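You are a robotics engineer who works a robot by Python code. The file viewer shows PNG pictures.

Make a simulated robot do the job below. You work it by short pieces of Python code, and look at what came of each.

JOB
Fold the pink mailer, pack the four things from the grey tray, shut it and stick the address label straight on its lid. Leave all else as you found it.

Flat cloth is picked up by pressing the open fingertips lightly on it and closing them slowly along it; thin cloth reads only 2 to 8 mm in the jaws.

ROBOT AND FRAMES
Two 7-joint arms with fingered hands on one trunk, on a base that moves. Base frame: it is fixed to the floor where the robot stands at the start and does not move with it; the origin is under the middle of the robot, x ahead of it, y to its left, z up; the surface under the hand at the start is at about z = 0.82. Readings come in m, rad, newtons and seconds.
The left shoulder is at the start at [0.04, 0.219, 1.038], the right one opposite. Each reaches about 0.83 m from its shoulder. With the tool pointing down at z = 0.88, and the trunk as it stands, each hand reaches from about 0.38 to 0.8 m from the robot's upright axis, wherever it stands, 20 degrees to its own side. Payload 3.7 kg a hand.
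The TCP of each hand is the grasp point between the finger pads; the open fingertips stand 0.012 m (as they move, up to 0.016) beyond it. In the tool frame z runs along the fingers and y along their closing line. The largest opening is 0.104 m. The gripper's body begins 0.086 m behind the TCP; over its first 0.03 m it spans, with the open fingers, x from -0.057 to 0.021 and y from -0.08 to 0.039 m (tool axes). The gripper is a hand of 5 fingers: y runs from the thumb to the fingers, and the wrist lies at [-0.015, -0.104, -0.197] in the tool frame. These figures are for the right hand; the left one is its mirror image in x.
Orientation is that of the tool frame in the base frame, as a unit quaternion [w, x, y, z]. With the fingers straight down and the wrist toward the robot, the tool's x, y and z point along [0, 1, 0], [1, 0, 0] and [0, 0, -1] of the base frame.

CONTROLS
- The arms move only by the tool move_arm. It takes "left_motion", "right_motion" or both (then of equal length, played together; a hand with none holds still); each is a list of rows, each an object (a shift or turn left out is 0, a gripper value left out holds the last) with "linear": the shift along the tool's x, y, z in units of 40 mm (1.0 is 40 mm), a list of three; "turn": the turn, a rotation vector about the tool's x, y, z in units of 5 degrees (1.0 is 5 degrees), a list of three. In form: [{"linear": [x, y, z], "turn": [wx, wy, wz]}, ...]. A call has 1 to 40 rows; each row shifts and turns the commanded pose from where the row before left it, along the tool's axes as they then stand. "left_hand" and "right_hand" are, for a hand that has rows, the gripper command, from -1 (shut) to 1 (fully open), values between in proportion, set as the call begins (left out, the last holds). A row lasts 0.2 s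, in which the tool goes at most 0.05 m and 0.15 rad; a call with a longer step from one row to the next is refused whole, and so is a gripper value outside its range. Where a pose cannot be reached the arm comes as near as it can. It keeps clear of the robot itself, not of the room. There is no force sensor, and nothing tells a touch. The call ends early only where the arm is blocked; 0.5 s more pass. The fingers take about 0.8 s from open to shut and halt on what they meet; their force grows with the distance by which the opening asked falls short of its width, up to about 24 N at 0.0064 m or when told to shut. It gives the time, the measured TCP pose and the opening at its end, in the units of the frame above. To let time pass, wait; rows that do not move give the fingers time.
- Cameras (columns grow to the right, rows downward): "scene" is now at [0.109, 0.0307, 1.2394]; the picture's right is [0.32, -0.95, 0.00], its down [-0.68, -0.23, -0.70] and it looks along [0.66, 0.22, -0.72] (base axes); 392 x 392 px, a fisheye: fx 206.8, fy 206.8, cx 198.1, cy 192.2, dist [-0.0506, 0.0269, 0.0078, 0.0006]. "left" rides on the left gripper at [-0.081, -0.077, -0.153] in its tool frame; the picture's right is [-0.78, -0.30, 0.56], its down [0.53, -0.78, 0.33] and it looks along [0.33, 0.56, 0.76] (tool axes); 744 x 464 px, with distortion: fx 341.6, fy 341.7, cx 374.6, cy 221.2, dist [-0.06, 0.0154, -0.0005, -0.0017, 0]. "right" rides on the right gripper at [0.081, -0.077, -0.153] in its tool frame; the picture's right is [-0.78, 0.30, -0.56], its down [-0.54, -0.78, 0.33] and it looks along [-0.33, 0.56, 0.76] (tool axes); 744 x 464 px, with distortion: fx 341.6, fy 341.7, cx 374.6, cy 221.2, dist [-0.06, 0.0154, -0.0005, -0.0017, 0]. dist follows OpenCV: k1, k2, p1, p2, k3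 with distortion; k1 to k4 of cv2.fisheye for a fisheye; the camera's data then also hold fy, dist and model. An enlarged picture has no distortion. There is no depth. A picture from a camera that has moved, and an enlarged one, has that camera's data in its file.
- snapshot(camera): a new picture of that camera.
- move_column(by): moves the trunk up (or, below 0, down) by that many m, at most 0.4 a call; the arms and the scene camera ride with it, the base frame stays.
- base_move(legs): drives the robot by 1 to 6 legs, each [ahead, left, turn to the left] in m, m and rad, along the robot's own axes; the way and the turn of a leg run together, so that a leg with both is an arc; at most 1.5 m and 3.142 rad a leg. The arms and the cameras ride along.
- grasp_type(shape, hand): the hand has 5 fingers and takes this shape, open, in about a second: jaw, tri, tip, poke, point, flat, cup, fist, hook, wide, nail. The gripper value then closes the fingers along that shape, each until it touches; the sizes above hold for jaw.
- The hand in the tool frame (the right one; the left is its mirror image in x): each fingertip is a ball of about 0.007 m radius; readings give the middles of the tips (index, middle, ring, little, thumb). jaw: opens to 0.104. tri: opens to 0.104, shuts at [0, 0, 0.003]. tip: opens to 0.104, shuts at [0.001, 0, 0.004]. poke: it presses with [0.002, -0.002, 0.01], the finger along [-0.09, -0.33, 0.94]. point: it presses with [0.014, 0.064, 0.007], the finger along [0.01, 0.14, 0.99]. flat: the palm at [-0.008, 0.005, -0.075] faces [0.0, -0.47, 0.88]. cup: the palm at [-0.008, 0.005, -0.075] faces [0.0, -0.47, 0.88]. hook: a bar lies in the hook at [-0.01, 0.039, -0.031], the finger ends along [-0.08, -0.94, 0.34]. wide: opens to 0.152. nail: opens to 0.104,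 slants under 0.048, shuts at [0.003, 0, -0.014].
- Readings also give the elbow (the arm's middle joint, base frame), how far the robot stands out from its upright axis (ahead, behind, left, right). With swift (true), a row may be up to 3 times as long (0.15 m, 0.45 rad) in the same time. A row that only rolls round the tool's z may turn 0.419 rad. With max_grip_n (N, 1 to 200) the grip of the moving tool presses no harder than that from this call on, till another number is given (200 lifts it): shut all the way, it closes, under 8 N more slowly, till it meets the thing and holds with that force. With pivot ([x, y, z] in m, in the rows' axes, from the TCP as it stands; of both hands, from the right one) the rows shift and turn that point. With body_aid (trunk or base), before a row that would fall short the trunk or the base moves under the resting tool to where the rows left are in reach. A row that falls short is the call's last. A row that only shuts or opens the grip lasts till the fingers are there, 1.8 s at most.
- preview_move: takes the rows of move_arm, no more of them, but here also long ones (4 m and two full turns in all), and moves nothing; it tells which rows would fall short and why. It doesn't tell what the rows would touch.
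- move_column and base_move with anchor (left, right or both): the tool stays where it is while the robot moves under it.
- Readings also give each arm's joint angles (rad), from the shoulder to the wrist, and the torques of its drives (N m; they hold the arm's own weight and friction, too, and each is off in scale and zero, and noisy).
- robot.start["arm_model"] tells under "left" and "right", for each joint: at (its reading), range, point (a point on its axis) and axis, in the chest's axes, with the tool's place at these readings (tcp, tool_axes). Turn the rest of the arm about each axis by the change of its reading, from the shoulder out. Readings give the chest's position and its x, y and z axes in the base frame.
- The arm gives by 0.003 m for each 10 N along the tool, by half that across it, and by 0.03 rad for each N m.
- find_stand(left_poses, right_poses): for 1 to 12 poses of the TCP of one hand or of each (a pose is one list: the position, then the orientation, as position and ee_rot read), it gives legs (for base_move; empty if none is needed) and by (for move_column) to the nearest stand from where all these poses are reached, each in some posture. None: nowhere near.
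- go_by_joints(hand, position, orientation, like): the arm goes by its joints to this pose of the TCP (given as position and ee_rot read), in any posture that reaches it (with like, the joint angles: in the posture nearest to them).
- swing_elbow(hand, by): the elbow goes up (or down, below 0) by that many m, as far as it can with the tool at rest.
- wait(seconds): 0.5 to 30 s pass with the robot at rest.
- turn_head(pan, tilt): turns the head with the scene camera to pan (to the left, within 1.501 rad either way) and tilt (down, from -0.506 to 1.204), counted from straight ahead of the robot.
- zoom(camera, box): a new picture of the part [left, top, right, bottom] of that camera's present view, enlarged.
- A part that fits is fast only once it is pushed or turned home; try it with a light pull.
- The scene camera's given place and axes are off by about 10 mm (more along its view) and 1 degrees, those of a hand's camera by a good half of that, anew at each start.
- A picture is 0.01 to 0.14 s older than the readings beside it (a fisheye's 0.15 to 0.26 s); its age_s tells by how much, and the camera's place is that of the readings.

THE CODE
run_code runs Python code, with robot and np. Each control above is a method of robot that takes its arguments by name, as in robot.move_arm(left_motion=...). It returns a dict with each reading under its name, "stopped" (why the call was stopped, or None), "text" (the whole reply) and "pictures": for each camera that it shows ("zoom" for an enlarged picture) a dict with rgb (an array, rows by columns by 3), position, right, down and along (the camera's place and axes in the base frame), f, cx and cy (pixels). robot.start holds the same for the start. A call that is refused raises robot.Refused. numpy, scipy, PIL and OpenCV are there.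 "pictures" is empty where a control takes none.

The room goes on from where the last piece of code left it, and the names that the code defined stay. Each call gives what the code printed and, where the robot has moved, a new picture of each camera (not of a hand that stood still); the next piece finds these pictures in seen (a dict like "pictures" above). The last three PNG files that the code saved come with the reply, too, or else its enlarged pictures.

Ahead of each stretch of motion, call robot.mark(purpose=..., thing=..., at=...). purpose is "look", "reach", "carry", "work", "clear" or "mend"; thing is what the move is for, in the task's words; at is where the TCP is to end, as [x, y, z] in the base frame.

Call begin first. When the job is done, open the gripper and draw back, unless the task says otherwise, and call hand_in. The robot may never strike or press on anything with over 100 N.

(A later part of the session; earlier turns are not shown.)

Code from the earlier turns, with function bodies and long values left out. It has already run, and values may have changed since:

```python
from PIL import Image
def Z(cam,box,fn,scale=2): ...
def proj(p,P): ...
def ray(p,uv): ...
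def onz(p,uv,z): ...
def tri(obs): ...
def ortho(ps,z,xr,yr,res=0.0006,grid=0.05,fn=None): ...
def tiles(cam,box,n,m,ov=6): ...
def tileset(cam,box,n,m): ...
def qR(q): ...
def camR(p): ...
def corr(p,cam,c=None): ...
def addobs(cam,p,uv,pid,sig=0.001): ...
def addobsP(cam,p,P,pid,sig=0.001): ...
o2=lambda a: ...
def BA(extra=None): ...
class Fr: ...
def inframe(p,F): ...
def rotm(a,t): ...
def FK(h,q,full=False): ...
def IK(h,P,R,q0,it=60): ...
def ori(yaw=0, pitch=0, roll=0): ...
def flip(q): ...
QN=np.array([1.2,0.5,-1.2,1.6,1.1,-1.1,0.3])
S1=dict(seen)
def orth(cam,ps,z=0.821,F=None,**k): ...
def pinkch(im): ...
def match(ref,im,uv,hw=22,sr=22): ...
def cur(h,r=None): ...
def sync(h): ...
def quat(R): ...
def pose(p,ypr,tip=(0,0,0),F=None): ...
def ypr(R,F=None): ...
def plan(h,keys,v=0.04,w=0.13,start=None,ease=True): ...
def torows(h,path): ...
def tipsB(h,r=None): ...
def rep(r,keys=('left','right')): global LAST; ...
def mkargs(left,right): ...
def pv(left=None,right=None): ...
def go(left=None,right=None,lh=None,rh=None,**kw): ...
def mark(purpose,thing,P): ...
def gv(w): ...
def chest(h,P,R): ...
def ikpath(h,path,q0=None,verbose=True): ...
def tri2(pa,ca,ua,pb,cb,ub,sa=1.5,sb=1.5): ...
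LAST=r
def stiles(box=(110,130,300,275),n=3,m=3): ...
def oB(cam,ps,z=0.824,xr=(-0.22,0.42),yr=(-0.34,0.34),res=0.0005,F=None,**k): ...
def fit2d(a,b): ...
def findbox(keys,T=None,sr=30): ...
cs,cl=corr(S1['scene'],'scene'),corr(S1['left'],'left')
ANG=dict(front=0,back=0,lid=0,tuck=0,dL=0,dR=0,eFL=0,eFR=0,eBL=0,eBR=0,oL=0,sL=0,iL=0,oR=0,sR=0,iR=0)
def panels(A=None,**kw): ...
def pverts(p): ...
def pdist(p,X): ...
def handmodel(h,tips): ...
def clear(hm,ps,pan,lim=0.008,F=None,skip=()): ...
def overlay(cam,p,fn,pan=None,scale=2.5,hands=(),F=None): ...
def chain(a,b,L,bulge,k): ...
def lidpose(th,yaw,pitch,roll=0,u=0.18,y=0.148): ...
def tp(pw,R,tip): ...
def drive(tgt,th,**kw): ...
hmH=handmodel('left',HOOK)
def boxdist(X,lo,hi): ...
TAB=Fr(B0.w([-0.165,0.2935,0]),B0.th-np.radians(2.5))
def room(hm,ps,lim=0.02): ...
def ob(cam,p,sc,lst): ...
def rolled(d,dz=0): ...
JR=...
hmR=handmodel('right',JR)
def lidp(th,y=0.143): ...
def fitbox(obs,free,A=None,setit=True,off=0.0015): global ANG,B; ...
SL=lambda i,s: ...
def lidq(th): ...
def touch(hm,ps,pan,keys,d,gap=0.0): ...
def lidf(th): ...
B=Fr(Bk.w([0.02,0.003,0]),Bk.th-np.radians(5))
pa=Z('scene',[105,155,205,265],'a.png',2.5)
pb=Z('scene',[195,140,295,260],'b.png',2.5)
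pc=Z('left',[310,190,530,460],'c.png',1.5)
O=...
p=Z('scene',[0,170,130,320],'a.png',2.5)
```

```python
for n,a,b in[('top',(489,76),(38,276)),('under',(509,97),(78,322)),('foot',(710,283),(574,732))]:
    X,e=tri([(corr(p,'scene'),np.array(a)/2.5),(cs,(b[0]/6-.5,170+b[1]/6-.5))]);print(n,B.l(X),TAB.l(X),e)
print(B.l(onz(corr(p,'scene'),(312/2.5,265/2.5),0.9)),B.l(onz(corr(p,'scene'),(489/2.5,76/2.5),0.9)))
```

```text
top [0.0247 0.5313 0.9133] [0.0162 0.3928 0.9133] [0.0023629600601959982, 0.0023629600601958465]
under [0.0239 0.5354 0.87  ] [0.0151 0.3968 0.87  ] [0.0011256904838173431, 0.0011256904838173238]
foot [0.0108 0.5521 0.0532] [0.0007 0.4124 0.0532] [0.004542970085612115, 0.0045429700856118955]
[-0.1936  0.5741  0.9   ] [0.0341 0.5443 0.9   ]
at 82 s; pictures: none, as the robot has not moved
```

```python
def room(hm,ps,lim=0.02):
    X=TAB.l(ps[0]+hm[0]@ps[1].T);s=''
    for nm,lo,hi in[('table',[0,-1.05,.78],[.6,0,.8205]),('cooler',[.255,.098,0],[.6,.45,.975]),('bottle',[.29,.11,1.0],[.6,.4,1.5]),('worktop',[-1.5,.39,0],[.02,1,.915])]:
        d=boxdist(X,np.array(lo),np.array(hi))-hm[1]
        if d.min()<lim: s+=' %s/%s:%.0f'%(hm[2][d.argmin()],nm,d.min()*1000)
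    return s
def chk(hm,path,pan=None,lim=0.006,skip=(),step=1):
    pan=pan or panels()
    for i,k in list(enumerate(path))[::step]:
        s=clear(hm,k,pan,lim,skip=skip)+room(hm,k,0.012)
        if s: print('  row',i,s)
H4a=pose([0.006,-0.004,0.8265],(87,0.5,-30),JR[0]);H4=pose([0.0105,-0.004,0.8225],(90,0.5,2),JR[0])
pr=plan('right',[pose([0.045,-0.215,0.852],(3,0,6),JR[1]),pose([0.0,-0.12,0.86],(50,0,-22),JR[1]),pose([0.003,-0.012,0.848],(85,0.5,-31),JR[0]),H4a+(0.008,)],v=0.035)
pl=plan('left',[pose([0.015,0.195,1.01],(5,-3,-4)),pose([-0.06,0.225,1.02],(-12,5,0)),pose([-0.15,0.17,0.96],(-35,25,0))],v=0.035)
chk(hmR,pr,skip=('floor',));print('left');chk(hmH,pl);pv(pl,pr)
```

```text
row 0  middle/table:12
  row 16  index/table:4
  row 17  index/table:-1
left
left hand would fall short: row 6, 7, 8, 9, 10 (row 6: joint 4 at its end (1 is at the shoulder); short by 0.018 m and 0.087 rad; the last pose is in reach with the trunk moved by -0.25 m; with body_aid the robot looks for a place from which the rows are in reach)
left fingertips at the last pose, as now bent (base frame): [[0.028, 0.621, 0.99], [0.038, 0.638, 0.985], [0.034, 0.657, 0.988], [0.023, 0.677, 0.998], [0.023, 0.58, 1.018]]
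right fingertips at the last pose, as now bent (base frame): [[0.221, 0.537, 0.826], [0.234, 0.542, 0.835], [0.245, 0.547, 0.846], [0.251, 0.549, 0.865], [0.255, 0.459, 0.829]]
at 82 s; pictures: scene
```

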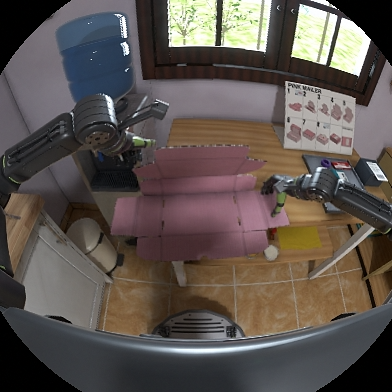

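```python
JC=np.array([[0.006,0.007,0.004],[-0.011,0.007,0.004],[-0.027,0.008,0],[-0.042,0.01,-0.012],[0,-0.008,0.003]])
JO=np.array([[0.006,0.059,0.003],[-0.011,0.059,0.004],[-0.028,0.06,0],[-0.043,0.057,-0.019],[0,-0.06,0.002]])
def jaw(h,w):
    t=w/0.104;J=JC+(JO-JC)*t;J[3,2]=-0.012-0.007*t**4;J[:,2]+=0.001*4*t*(1-t)
    if h=='left': J=J*[-1,1,1]
    return J
def fingers(h,w): return jaw(h,w)[:2].mean(0)
cL0=fingers('left',0)
tests=[('left',pose([-0.132,0.065,0.808],(-35,60,0),cL0)),('left',pose([-0.085,0.065,0.88],(-35,35,0),cL0)),('left',pose([-0.036,0.065,0.865],(-35,15,0),cL0)),('left',pose([-0.09,0.165,0.86],(-30,25,0),cL0)),('left',pose([-0.04,0.08,0.86],(-100,25,0),cL0)),('left',pose([0.10,0.17,0.86],(-90,40,0),cL0)),('left',pose([-0.04,0.23,0.81],(-45,55,0),cL0)),('left',pose([-0.02,0.13,0.95],(-90,20,0),cL0)),('left',pose([-0.01,0.113,0.85],(-90,0,0))),('right',H4a),('right',H4),('right',pose([0.10,-0.17,0.86],(90,40,0),cL0))]
for d,y0 in((0.50,0),(0.53,0),(0.53,-0.04)):
  for dz in(0,0.08):
    print('d',d,'y',y0,'dz',dz);s=''
    for h,(P,R) in tests:
        c=np.array([-d,y0,1.135+dz]);q,e,mg,pts=IK(h,B.l(P)-c,B.R.T@R,QN,80);el=pts[3]+c
        s+=' %s%.2f(j%d)[%.2f %.2f]'%('X' if e>0.003 else '',mg.min(),mg.argmin()+1,el[1],el[2])
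    print(s)
```

```text
d 0.5 y 0 dz 0
 0.48(j4)[0.30 0.86] 0.14(j4)[0.46 0.96] 0.36(j4)[0.43 0.99] 0.13(j4)[0.51 1.04] 0.63(j6)[0.39 0.96] X0.30(j6)[0.32 1.00] 0.86(j4)[0.50 1.01] 0.65(j6)[0.43 1.01] 0.76(j6)[0.40 1.02] 0.69(j4)[-0.40 1.00] 0.77(j6)[-0.33 1.01] X0.31(j6)[-0.32 1.00]
d 0.5 y 0 dz 0.08
 0.63(j2)[0.28 0.93] 0.34(j4)[0.44 1.00] 0.49(j4)[0.42 1.03] 0.32(j4)[0.50 1.07] 0.65(j6)[0.36 1.01] X0.37(j6)[0.32 1.06] 1.16(j4)[0.47 1.04] 0.71(j6)[0.42 1.06] 0.84(j6)[0.38 1.06] 0.83(j4)[-0.39 1.04] 0.75(j2)[-0.31 1.05] X0.37(j6)[-0.32 1.06]
d 0.53 y 0 dz 0
 0.54(j4)[0.31 0.85] 0.23(j4)[0.45 0.96] 0.47(j4)[0.42 1.00] 0.22(j4)[0.51 1.03] 0.58(j6)[0.37 0.97] X0.33(j6)[0.32 1.01] 0.96(j4)[0.50 1.01] 0.61(j6)[0.41 1.02] 0.72(j6)[0.38 1.03] 0.81(j4)[-0.39 1.00] 0.73(j6)[-0.31 1.02] X0.34(j6)[-0.32 1.01]
d 0.53 y 0 dz 0.08
 0.64(j2)[0.29 0.92] 0.42(j4)[0.43 1.00] 0.60(j4)[0.41 1.04] 0.40(j4)[0.49 1.06] 0.59(j6)[0.34 1.02] X0.38(j6)[0.32 1.06] 1.15(j6)[0.46 1.04] 0.66(j6)[0.40 1.06] 0.80(j6)[0.36 1.07] 0.96(j4)[-0.37 1.05] 0.66(j2)[-0.28 1.06] X0.39(j6)[-0.32 1.06]
d 0.53 y -0.04 dz 0
 0.54(j4)[0.30 0.86] 0.23(j4)[0.44 0.98] 0.45(j4)[0.41 1.01] 0.26(j4)[0.48 1.06] 0.53(j6)[0.34 0.97] X0.27(j6)[0.30 1.02] 1.04(j4)[0.46 1.02] 0.55(j6)[0.38 1.02] 0.69(j6)[0.36 1.03] 0.85(j4)[-0.40 1.00] 0.65(j2)[-0.32 1.02] X0.40(j4)[-0.35 1.01]
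d 0.53 y -0.04 dz 0.08
 0.73(j2)[0.27 0.93] 0.42(j4)[0.42 1.02] 0.58(j4)[0.40 1.05] 0.43(j4)[0.46 1.09] 0.53(j6)[0.32 1.03] X0.32(j6)[0.30 1.07] 1.04(j6)[0.43 1.05] 0.60(j6)[0.37 1.07] 0.76(j6)[0.34 1.07] 0.86(j2)[-0.38 1.04] 0.57(j2)[-0.29 1.06] X0.40(j4)[-0.34 1.06]
at 82 s; pictures: none, as the robot has not moved
```

```python
mark('clear','pink mailer',cur('right')[0]+[0,0,0.05])
r=robot.move_column(by=0.06);rep(r)
mark('reach','pink mailer front wall',cur('left')[0])
r=drive(B.w([-0.51,-0.015,0]),B.th,anchor='both')
pr=plan('right',[pose([0.0,-0.12,0.87],(50,0,-22),JR[1]),pose([0.003,-0.012,0.848],(85,0.5,-31),JR[0]),H4a+(0.008,)],v=0.035)
pl=plan('left',[pose([0.0,0.20,1.04],(0,-2,-3)),pose([-0.07,0.215,1.0],(-15,8,0)),pose([-0.15,0.15,0.92],(-35,35,0))],v=0.035)
chk(hmR,pr,skip=('floor',));print('left');chk(hmH,pl);pv(pl,pr)
p=robot.zoom(camera='scene',box=[110,90,290,280])['pictures']['zoom'];overlay('scene',p,'b.png')
```

```text
t 83.6 stopped None
  left [0.0124 0.1496 1.0418] [11.3 -5.5 -7.6] w 0.04 hook err mm [ 0.3 -0.5 59. ] rot [0.4 0.1 0.1] 
    q [1.501, 0.808, -1.304, 2.133, 1.089, -1.651, 1.555] tq [12.24, 1.9, 6.7, -0.06, -0.72, 0.0, -0.23]
  right [ 0.0063 -0.2158  0.8845] [4.4 0.9 8.1] w 0.0688 jaw err mm [-1.5 -0.6 60.5] rot [0.1 0.1 0.1] 
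    q [1.023, 1.103, -1.321, 2.025, 0.794, -0.922, 0.993] tq [11.03, 4.13, 7.59, 2.38, -0.16, 0.7, 0.14]
leg [-0.0562 -0.0495] 0.06320039940927002
t 85.7 stopped None
  left [0.0119 0.1489 1.0416] [11.4 -5.8 -7.8] w 0.04 hook err mm [-0.2 -1.3 58.8] rot [0.1 0.4 0.2] 
    q [1.487, 0.785, -1.29, 1.873, 1.093, -1.517, 1.29] tq [13.02, 1.97, 7.03, 0.72, -0.76, 0.23, -0.1]
  right [ 0.0079 -0.2152  0.8837] [4.3 1.  8.4] w 0.0688 jaw err mm [ 0.2 -0.1 59.7] rot [ 0.4  0.  -0.1] 
    q [1.054, 0.958, -1.3, 1.881, 0.78, -0.983, 1.021] tq [12.62, 3.75, 7.48, 2.72, -0.37, 0.74, 0.18]
chest [-0.5085 -0.0123  1.1946] -0.29796093793349915
  row 14  index/table:11
  row 15  index/table:3
  row 16  index/table:-1
left
every row is in reach
left fingertips at the last pose, as now bent (base frame): [[0.03, 0.604, 0.955], [0.041, 0.62, 0.951], [0.036, 0.64, 0.953], [0.024, 0.66, 0.96], [0.021, 0.563, 0.983]]
right fingertips at the last pose, as now bent (base frame): [[0.22, 0.537, 0.826], [0.234, 0.542, 0.835], [0.244, 0.547, 0.846], [0.251, 0.549, 0.865], [0.254, 0.459, 0.829]]
at 86 s; pictures: scene, right, left, b.png
```

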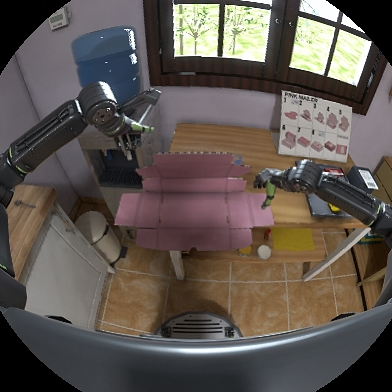

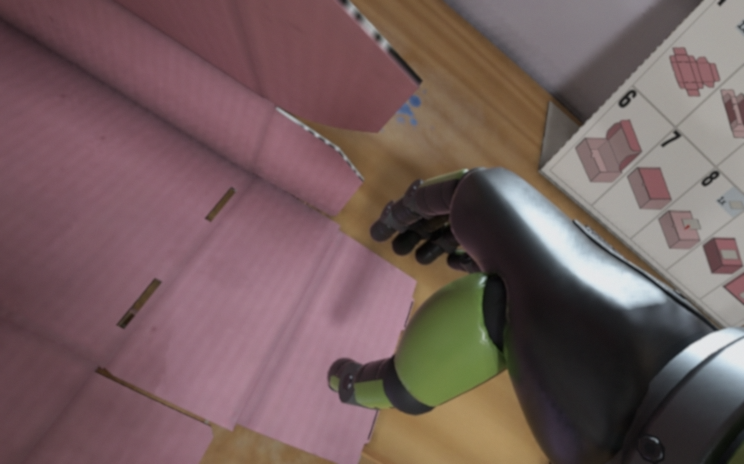

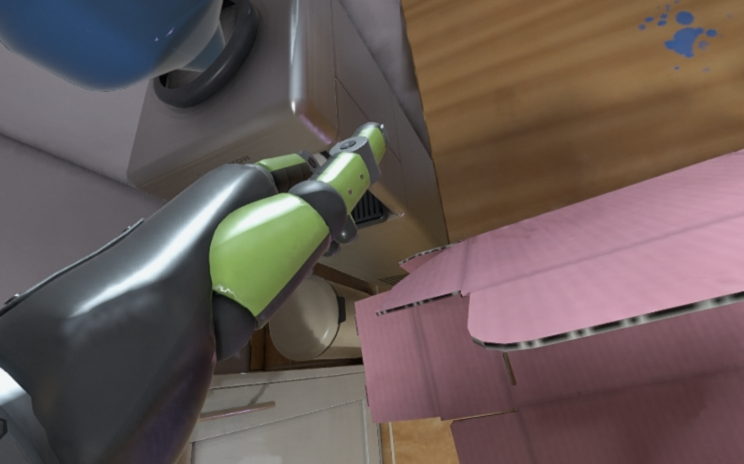

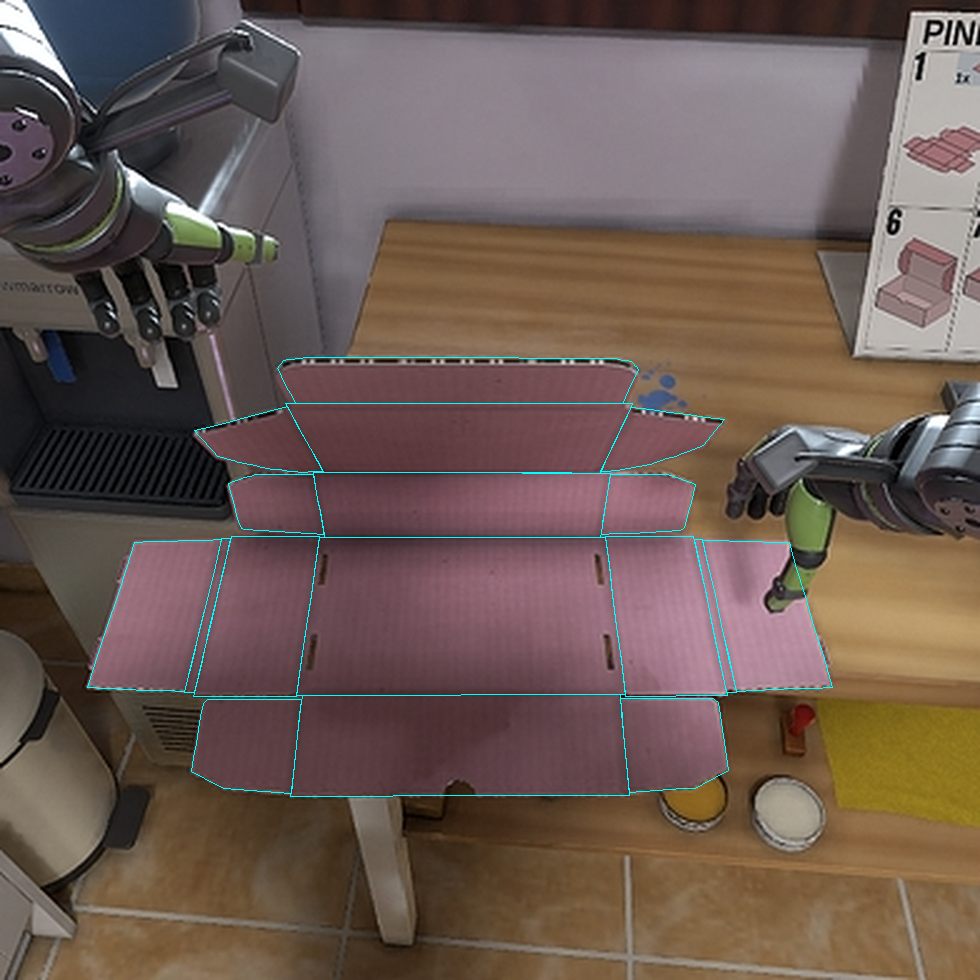

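```python
pr2=plan('right',[H4],w=0.08,start=H4a)
mark('reach','pink mailer floor',H4[0]);r=go(pl,pr+pr2);print(tipsB('right'));print(B.l(r['left_elbow']))
r=robot.grasp_type(shape='jaw',hand='left');rep(r,['left'])
p=robot.zoom(camera='scene',box=[110,80,290,270])['pictures']['zoom'];overlay('scene',p,'b.png',panels(back=78,lid=20))
```

```text
t 92.1 stopped None
  left [-0.1509  0.1516  0.923 ] [-35.   35.1   0.2] w 0.04 hook err mm [-0.9  1.6  3. ] rot [ 0.1 -0.1  0.1] 
    q [0.579, 1.417, -1.367, 2.447, -0.712, -0.515, 1.744] tq [4.77, 7.55, 4.4, 4.29, -0.63, -0.31, -0.16]
  right [ 0.0165 -0.0436  0.8342] [89.5  0.7  1.6] w 0.0706 jaw err mm [-0.1  2.9  8.5] rot [ 0.2 -0.4 -0.5] 
    q [1.319, 0.374, -1.693, 1.103, 2.07, -0.902, -1.091] tq [11.41, 1.42, 2.72, -0.17, -0.68, 0.74, -0.15]
[[ 0.0111 -0.0023  0.8309]
 [ 0.0282 -0.001   0.8301]
 [ 0.0443 -0.0007  0.8343]
 [ 0.0593 -0.0013  0.8466]
 [ 0.0146 -0.0881  0.8308]]
[-0.4309  0.5135  1.1392]
t 93.0 stopped None
  left [-0.1508  0.1514  0.9232] [-35.1  35.2   0. ] w 0.0933 jaw err mm [-0.8  1.4  3.2] rot [-0.1 -0.2 -0.1] 
    q [0.579, 1.415, -1.367, 2.447, -0.714, -0.515, 1.744] tq [4.36, 8.49, 4.42, 4.13, -0.6, -0.33, -0.14]
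at 93 s; pictures: scene, right, left, b.png
```

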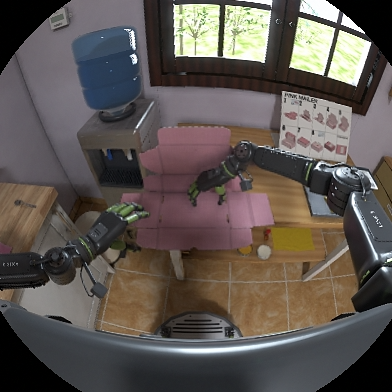

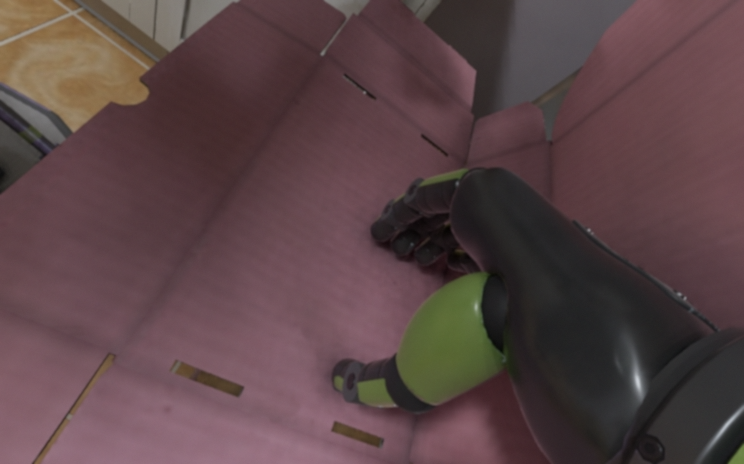

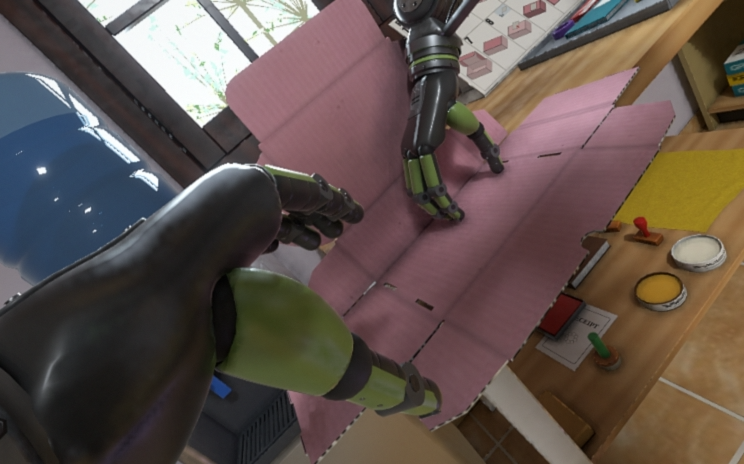

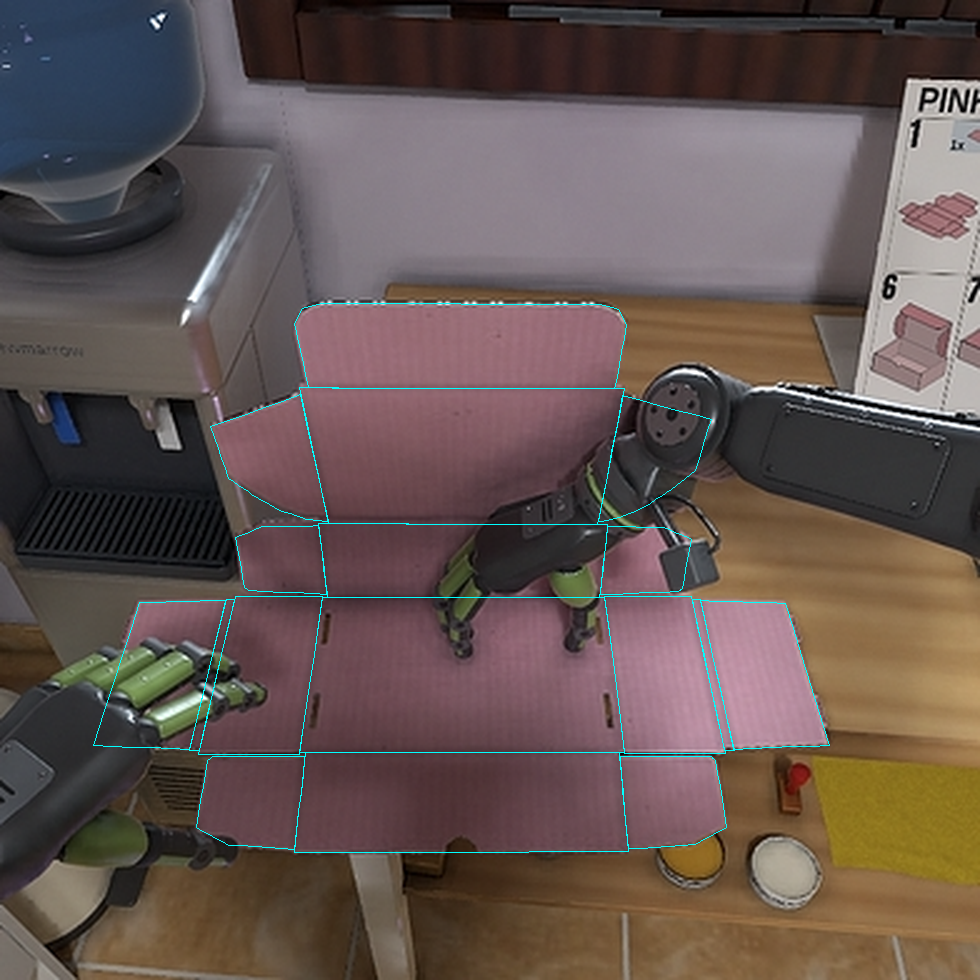

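```python
ANG.update(back=78,lid=20)
hmL0=handmodel('left',jaw('left',0))
def onpanel(pan,k,u,v,o,side=-1):
    p=pan[k];return p[0]+u*p[1]+v*p[2]+side*o*p[3]
def frontp(th,gap=0):
    pan=panels(front=th);c=onpanel(pan,'front',0.055,0.06,0.0085)
    ps=pose(c,(np.interp(th,[0,90,140],[-28,-32,-35]),np.interp(th,[-8,30,90,140],[60,52,32,14]),0),cL0)
    return touch(hmL0,ps,pan,['front','eFL'],pan['front'][3],gap)
for th in(-8,10,30,50,70,90,110,125,138):
    ps=frontp(th);print(th,B.l(ps[0]+ps[1]@cL0),clear(hmL0,ps,panels(front=th),0.008),room(hmL0,ps))
u0=frontp(-8,0.004)
app=[pose([-0.185,0.11,0.86],(-30,50,0),cL0),(u0[0]+B.R@np.array([-0.038,0.016,0.004]),u0[1]),u0+(0.02,)]
pl=plan('left',app,v=0.035);chk(hmL0,pl)
pl2=plan('left',[frontp(t) for t in(10,30,50,70,90,110,125,135)],v=0.016,w=0.09,start=u0)
print(len(pl),len(pl2));pv(pl+pl2)
```

```text
-8 [-0.1231  0.06    0.7767] ringM/front:-10 middleM/front:-10 littleM/front:-10 littleM/eFL:-8 indexM/front:-8 littleP/eFL:-8 littleP/front:-8 
10 [-0.1348  0.06    0.7941] ringM/front:-10 middleM/front:-9 littleM/front:-8 middleP/front:-8 littleP/front:-8 ringP/front:-8 littleM/eFL:-7 
30 [-0.1409  0.06    0.8167] ringM/front:-4 littleM/front:-2 ringP/front:-1 middleM/front:-0 littleM/eFL:1 middleP/front:2 little/front:2 
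50 [-0.1368  0.06    0.8416] ringM/front:0 littleM/front:0 little/front:1 ring/front:3 middleM/front:5 littleM/eFL:6 little/eFL:6 
70 [-0.1215  0.06    0.8637] ringM/front:-0 ring/front:0 little/front:2 littleM/front:3 middleM/front:6 middle/front:7 
90 [-0.0985  0.06    0.8775] ringM/front:0 little/front:0 ring/front:1 middleM/front:4 middle/front:5 
110 [-0.0734  0.06    0.8808] ring/front:0 little/front:0 ringM/front:4 middleM/front:4 middle/front:5 
125 [-0.0565  0.06    0.8774] ring/front:0 little/front:4 middle/front:5 middleM/front:6 ringM/front:7 
138 [-0.043   0.06    0.8703] ring/front:-0 middle/front:3 middleM/front:7 little/front:7 
  row 5 ringM/front:6
  row 6 ringM/front:-3 littleM/front:-0 little/front:0 middleM/front:1 littleM/eFL:1 little/eFL:2 ring/front:3
  row 7 littleM/front:-10 littleM/eFL:-9 ringM/front:-9 middleM/front:-9 littleP/front:-5 ringP/front:-5 littleP/eFL:-5
  row 8 ringM/front:-10 middleM/front:-10 littleM/front:-9 littleM/eFL:-8 littleP/eFL:-8 littleP/front:-8 indexM/front:-8
9 13
every row is in reach
left fingertips at the last pose, as now bent (base frame): [[0.194, 0.557, 0.889], [0.197, 0.573, 0.888], [0.199, 0.59, 0.892], [0.195, 0.606, 0.91], [0.083, 0.584, 0.859]]
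at 95 s; pictures: scene
```

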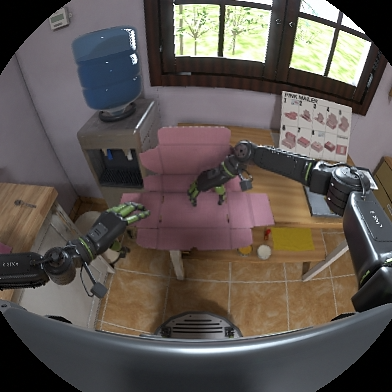

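```python
W6=jaw('left',0.06);hmL6=handmodel('left',W6)
def frontp(th,gap=0):
    pan=panels(front=th);c=onpanel(pan,'front',0.057,0.068,0.0085)
    ps=pose(c,(-22,np.interp(th,[-8,30,90,140],[52,48,38,28]),0),W6[4])
    return touch(hmL6,ps,pan,['front'],pan['front'][3],gap)
for th in(-8,10,30,50,70,90,110,125,138):
    ps=frontp(th);print(th,B.l(ps[0]+ps[1]@W6[4]),clear(hmL6,ps,panels(front=th),0.008),room(hmL6,ps))
u0=frontp(-8,0.004)
app=[pose([-0.185,0.10,0.83],(-26,48,0),W6[4]),(u0[0]+B.R@np.array([-0.032,0.012,0.002]),u0[1]),u0+(0.02,)]
pl=plan('left',app,v=0.035);chk(hmL6,pl)
pl2=plan('left',[frontp(t) for t in(10,30,50,70,90,110,125,135)],v=0.016,w=0.09,start=u0)
print(len(pl),len(pl2));pv(pl+pl2)
```

```text
-8 [-0.1267  0.068   0.7881] thumbM/front:0 thumb/front:7 thumbP/front:8 
10 [-0.133   0.068   0.8164] thumbM/front:0 thumb/front:3 
30 [-0.1281  0.068   0.8428] thumbM/front:0 thumb/front:1 
50 [-0.1172  0.068   0.8607] thumb/front:0 thumbM/front:4 
70 [-0.1015  0.068   0.8732] thumb/front:0 
90 [-0.0825  0.068   0.8795] thumb/front:0 
110 [-0.0625  0.068   0.879 ] thumb/front:-0 
125 [-0.0483  0.068   0.8741] thumb/front:0 
138 [-0.0373  0.068   0.867 ] thumb/front:0 
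  row 5 middle/front:5
  row 6 middle/front:4 middle/floor:4 index/front:5
7 13
every row is in reach
left fingertips at the last pose, as now bent (base frame): [[0.234, 0.581, 0.918], [0.234, 0.598, 0.917], [0.231, 0.615, 0.921], [0.22, 0.63, 0.936], [0.129, 0.584, 0.863]]
at 97 s; pictures: scene
```

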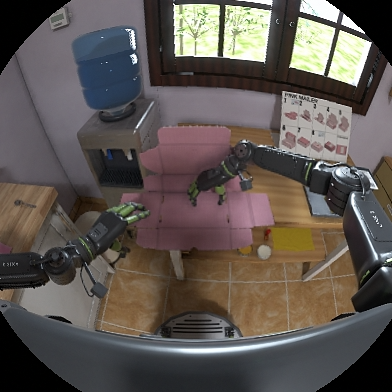

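```python
W6=jaw('left',0.07);hmL6=handmodel('left',W6)
def frontp(th,gap=0):
    pan=panels(front=th);c=onpanel(pan,'front',np.interp(th,[0,40],[0.061,0.057]),0.068,0.0085)
    ps=pose(c,(-22,np.interp(th,[-8,30,90,140],[52,48,38,28]),0),W6[4])
    return touch(hmL6,ps,pan,['front'],pan['front'][3],gap)
u0=frontp(-8,0.004)
app=[pose([-0.185,0.10,0.83],(-26,48,0),W6[4]),(u0[0]+B.R@np.array([-0.03,0.012,0.002]),u0[1]),u0+(0.02,)]
pl=plan('left',app,v=0.035);chk(hmL6,pl)
pl2=plan('left',[frontp(t) for t in(10,30,50,70,90,110,125,135)],v=0.016,w=0.09,start=u0)
mark('reach','pink mailer front wall',u0[0]);r=go(pl,lh=gv(0.07))
mark('work','pink mailer front wall',pl2[-1][0]);r=go(pl2);print(r['left_fingertips'][4],W6[4],tipsB('left')[4],B.l(r['left_elbow']))
p=robot.zoom(camera='scene',box=[130,160,260,270])['pictures']['zoom'];overlay('scene',p,'b.png',panels(front=135))
pc=robot.snapshot(camera='right')['pictures']['right'];overlay('right',pc,'c.png',panels(front=135),1.5)
```

```text
row 6 thumbM/front:4
t 99.7 stopped None
  left [-0.1072  0.0588  0.8224] [-22.1  52.2  -0.1] w 0.0697 jaw err mm [ 0.7 -0.2  3. ] rot [-0.1 -0.2 -0.1] 
    q [0.326, 0.777, -1.405, 1.951, -1.328, -0.937, 1.953] tq [4.99, 5.3, 3.81, 5.38, -1.01, -0.61, -0.09]
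t 102.6 stopped None
  left [-0.0074  0.0548  0.8966] [-22.1  29.   -0.1] w 0.0697 jaw err mm [-1.1  0.3  4.1] rot [-0.1  0.  -0.2] 
    q [0.841, 0.763, -1.342, 2.058, -0.072, -0.916, 1.251] tq [10.86, 2.95, 6.44, 3.12, -1.18, 0.31, -0.15]
[0.0003, -0.0402, 0.004] [-0.     -0.043   0.0032] [-0.0381  0.0676  0.8736] [-0.2885  0.4115  1.0389]
at 103 s; pictures: scene, left, b.png, c.png
```

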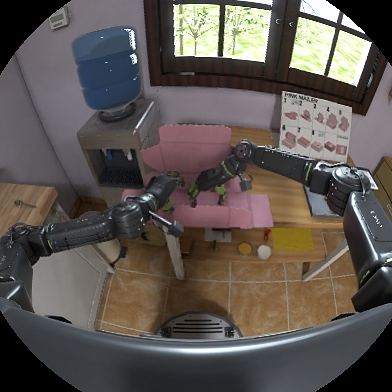

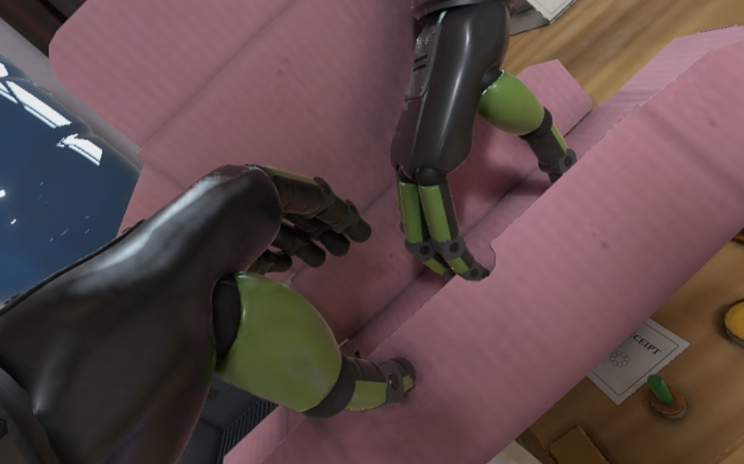

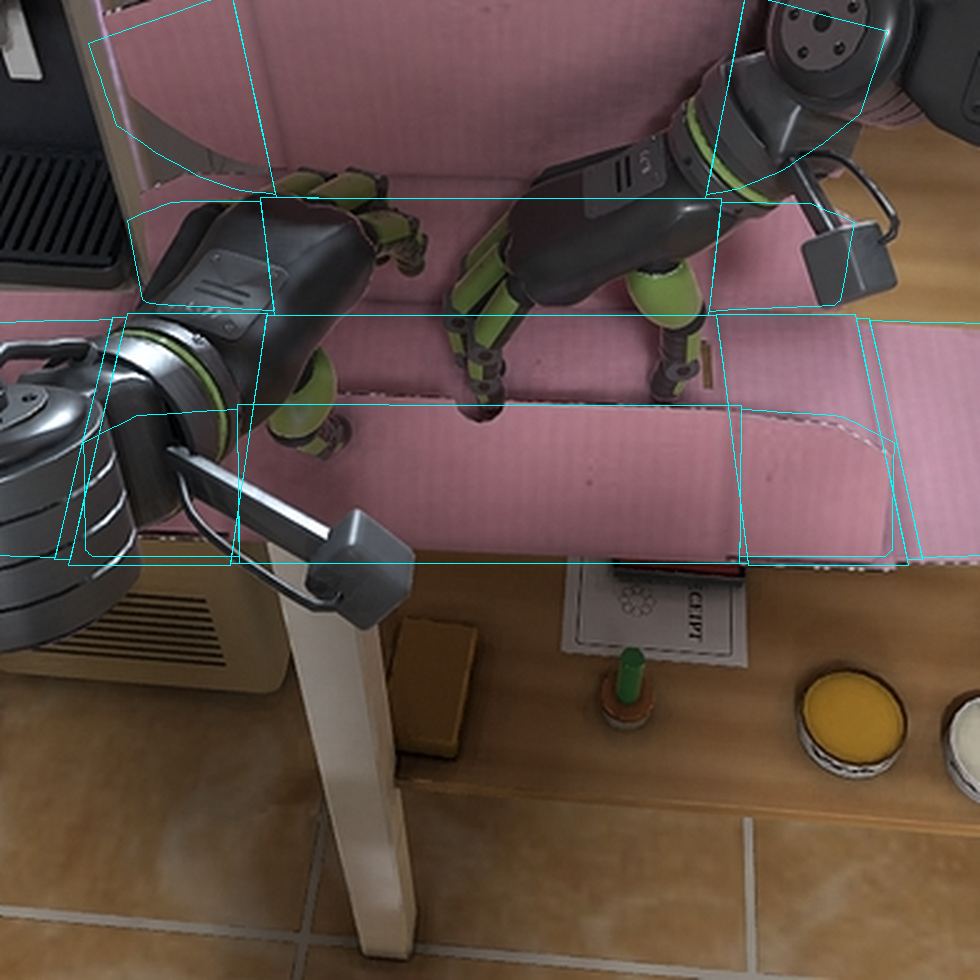

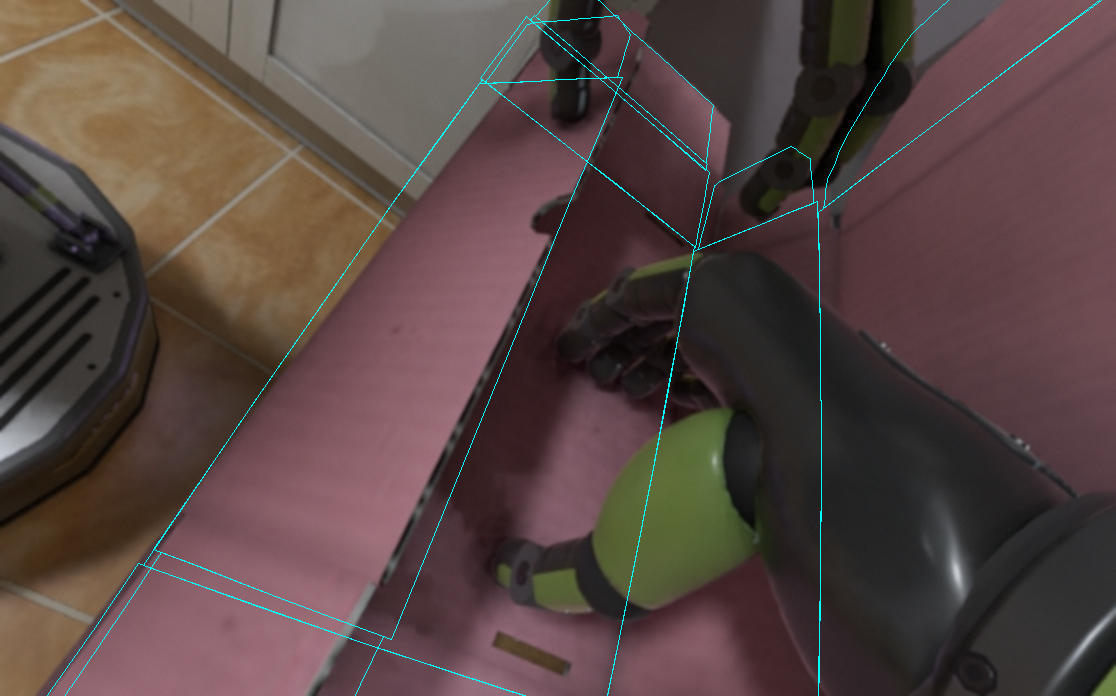

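```python
OUT=-0.0015
O=ob('scene',p,2.5,[((706,340),'floor',SL(0,-1)),((708,387),'floor',SL(1,-1)),((895,453),'eFR',(.069,.055,OUT)),((896,570),'oR',(.0725,-.075)),((140,193),'eBL',(.069,.055)),((104,16),'dL',(.063,.115))])
O+=ob('right',pc,1.5,[((372,583),'front',(.072,-.113,OUT)),((496,637),'floor',SL(1,-1)),((570,668),'floor',SL(0,-1)),((730,123),'iL',(.07,.068))])
O+=ob('left',seen['left'],1,[((700,33),'eFR',(.045,.067,OUT)),((558,60),'eBR',(.069,.055))])
ANG['front']=128
fitbox(O,['x','y','th','front','back','lid']);print(clear(hmL6,cur('left'),panels(),0.01),tipsB('right')[[0,4]])
```

```text
{'x': 6.6, 'y': 2.7, 'th': -2.9, 'front': 122.9, 'back': 72.0, 'lid': 25.4} res [1.1 0.7 1.9 0.6 1.1 0.8 3.3 3.3 3.4 2.  9.9 2.1]
thumb/front:-1 [[ 0.0071 -0.0052  0.8315]
 [ 0.0166 -0.0892  0.8307]]
at 103 s; pictures: none, as the robot has not moved
```

```python
k=[frontp(t) for t in(110,90,72)]+[pose([-0.115,0.10,0.915],(-20,30,0),W6[4]),pose([-0.07,0.19,0.945],(-10,5,-15),W6[4])]
pl=plan('left',k,v=0.025);chk(hmL6,pl,panels(front=80));pv(pl)
mark('clear','pink mailer front wall',pl[-1][0]);r=go(pl);print(B.l(r['left_elbow']))
p=robot.zoom(camera='scene',box=[125,140,275,260])['pictures']['zoom'];overlay('scene',p,'b.png',panels(front=80))
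pc=robot.snapshot(camera='right')['pictures']['right'];overlay('right',pc,'c.png',panels(front=80),1.5)
```

```text
row 0 thumbM/front:2 thumb/front:5
  row 1 thumb/front:-8 thumbM/front:-6
every row is in reach
left fingertips at the last pose, as now bent (base frame): [[0.169, 0.706, 0.955], [0.166, 0.722, 0.951], [0.164, 0.739, 0.951], [0.161, 0.757, 0.959], [0.088, 0.696, 0.946]]
t 105.1 stopped None
  left [-0.0288  0.1831  0.9537] [-10.2   5.3 -15.2] w 0.0689 jaw err mm [-0.9 -0.3  1.9] rot [-0.3 -0.3 -0.3] 
    q [1.129, 1.122, -1.251, 1.99, 1.075, -0.838, 0.801] tq [9.66, 4.95, 7.17, 2.0, -0.42, 0.76, -0.12]
[-0.3558  0.4612  1.1336]
at 105 s; pictures: scene, left, b.png, c.png
```

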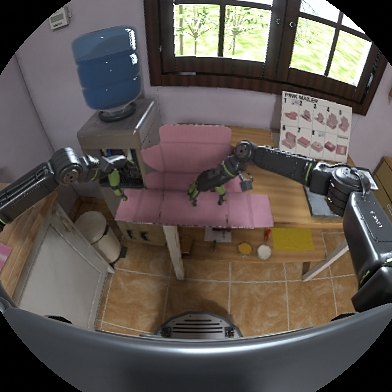

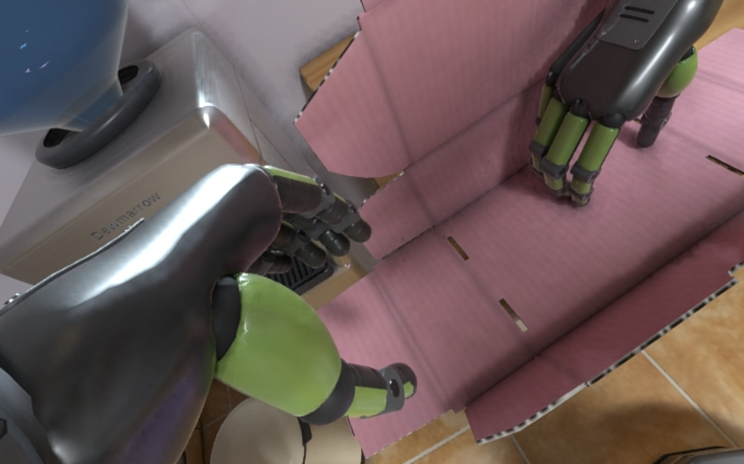

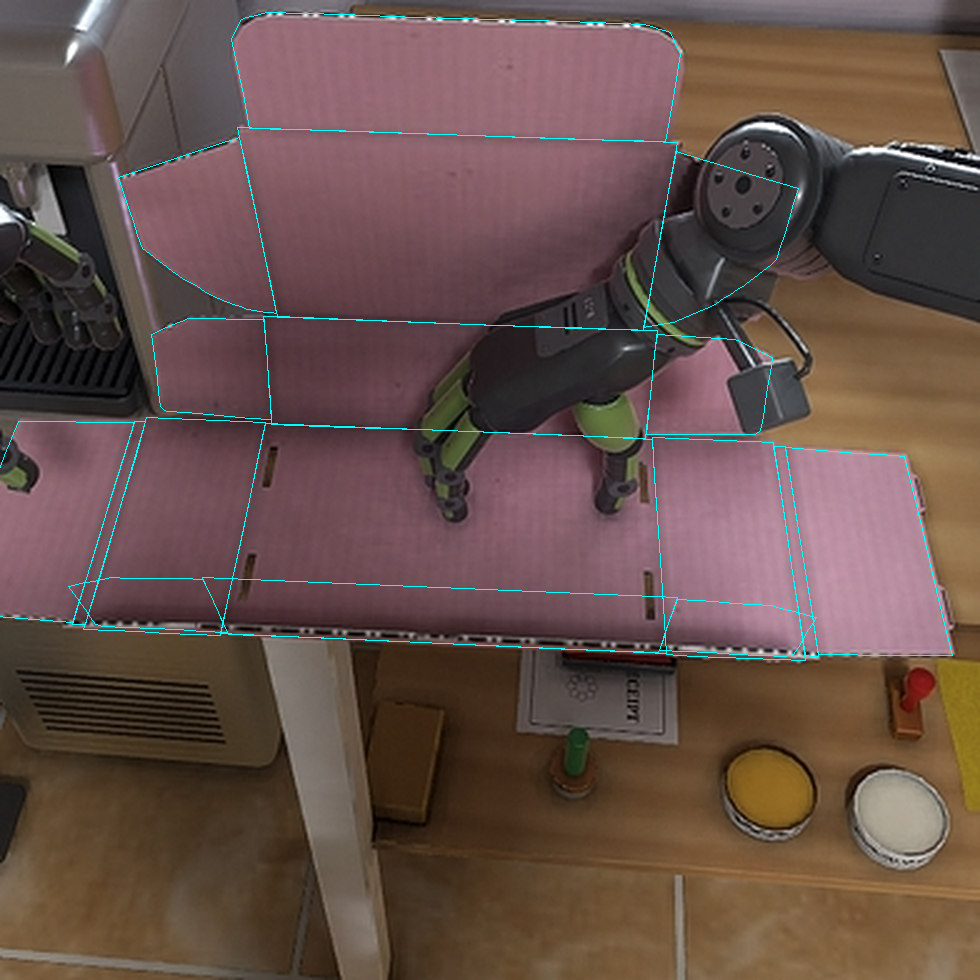

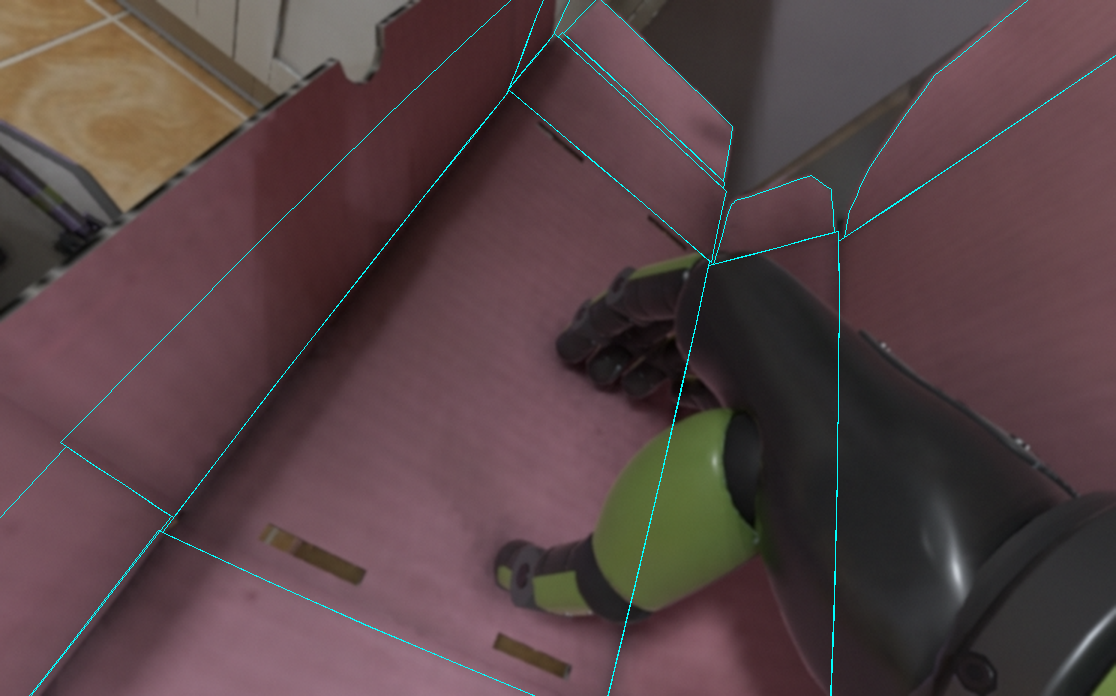

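```python
O=ob('left',seen['left'],1,[((476,441),'eFL',(.069,.055)),((585,383),'front',(.072,.113)),((449,238),'floor',SL(0,1)),((466,260),'floor',SL(1,1)),((502,300),'floor',SL(2,1)),((525,330),'floor',SL(3,1)),((294,122),'dL',(.063,.115)),((357,16),'lid',(.143,.105))])
O+=ob('scene',p,2.5,[((274,447),'floor',SL(0,1)),((267,487),'floor',SL(1,1)),((649,571),'floor',SL(2,-1)),((651,618),'floor',SL(3,-1)),((953,653),'iR',(.07,-.068)),((152,333),'eBL',(.069,.055)),((120,179),'dL',(.063,.115)),((677,143),'lid',(.143,-.105))])
ANG['front']=60;fitbox(O,['x','y','th','front','back','lid'])
def frontp(th,gap=0):
    pan=panels(front=th);c=onpanel(pan,'front',0.056,0.062,0.0085)
    ps=pose(c,(-22,np.interp(th,[-8,30,90,150],[52,48,38,30]),0),W6[4])
    return touch(hmL6,ps,pan,['front'],pan['front'][3],gap)
k=[pose([-0.125,0.10,0.915],(-20,35,0),W6[4]),frontp(52,0.012),frontp(65)+(0.018,)]
pl=plan('left',k,v=0.03);chk(hmL6,pl)
pl2=plan('left',[frontp(t) for t in(85,105,125,140,152)],v=0.016,start=k[-1]);pl2+=[pl2[-1]]*10
print(clear(hmL6,pl2[-1],panels(front=150),0.008),clear(hmR,cur('right'),panels(front=152),0.01))
mark('mend','pink mailer front wall',pl2[-1][0]);r=go(pl+pl2);print(r['left_fingertips'][4],tipsB('left')[4])
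p=robot.zoom(camera='scene',box=[130,160,260,270])['pictures']['zoom'];overlay('scene',p,'b.png',panels(front=150))
pc=robot.snapshot(camera='right')['pictures']['right'];overlay('right',pc,'c.png',panels(front=150),1.5)
```

```text
{'x': 0.5, 'y': -0.3, 'th': -0.1, 'front': 60.1, 'back': 72.0, 'lid': 25.1} res [0.8 0.7 0.7 1.7 0.6 1.2 1.1 1.9 0.1 0.7 1.  0.7 0.5 0.9 0.7 0.9]
  row 9 thumb/front:-5 thumbM/front:1
thumb/front:-2 wrist/dR:-8 thumb/floor:-1 middle/floor:-1 index/floor:-0 ring/floor:3 wrist/lid:4 indexM/front:5
t 111.0 stopped None
  left [0.0036 0.0495 0.8855] [-21.9  29.7   0.1] w 0.0689 jaw err mm [-0.9  0.9  4.9] rot [0.2 0.3 0.2] 
    q [0.876, 0.744, -1.372, 1.95, -0.066, -0.791, 1.257] tq [8.96, 3.26, 5.03, 1.08, -0.74, 0.08, -0.23]
[0.0004, -0.0436, 0.003] [-0.03    0.0635  0.8613]
at 111 s; pictures: scene, right, left, b.png, c.png
```

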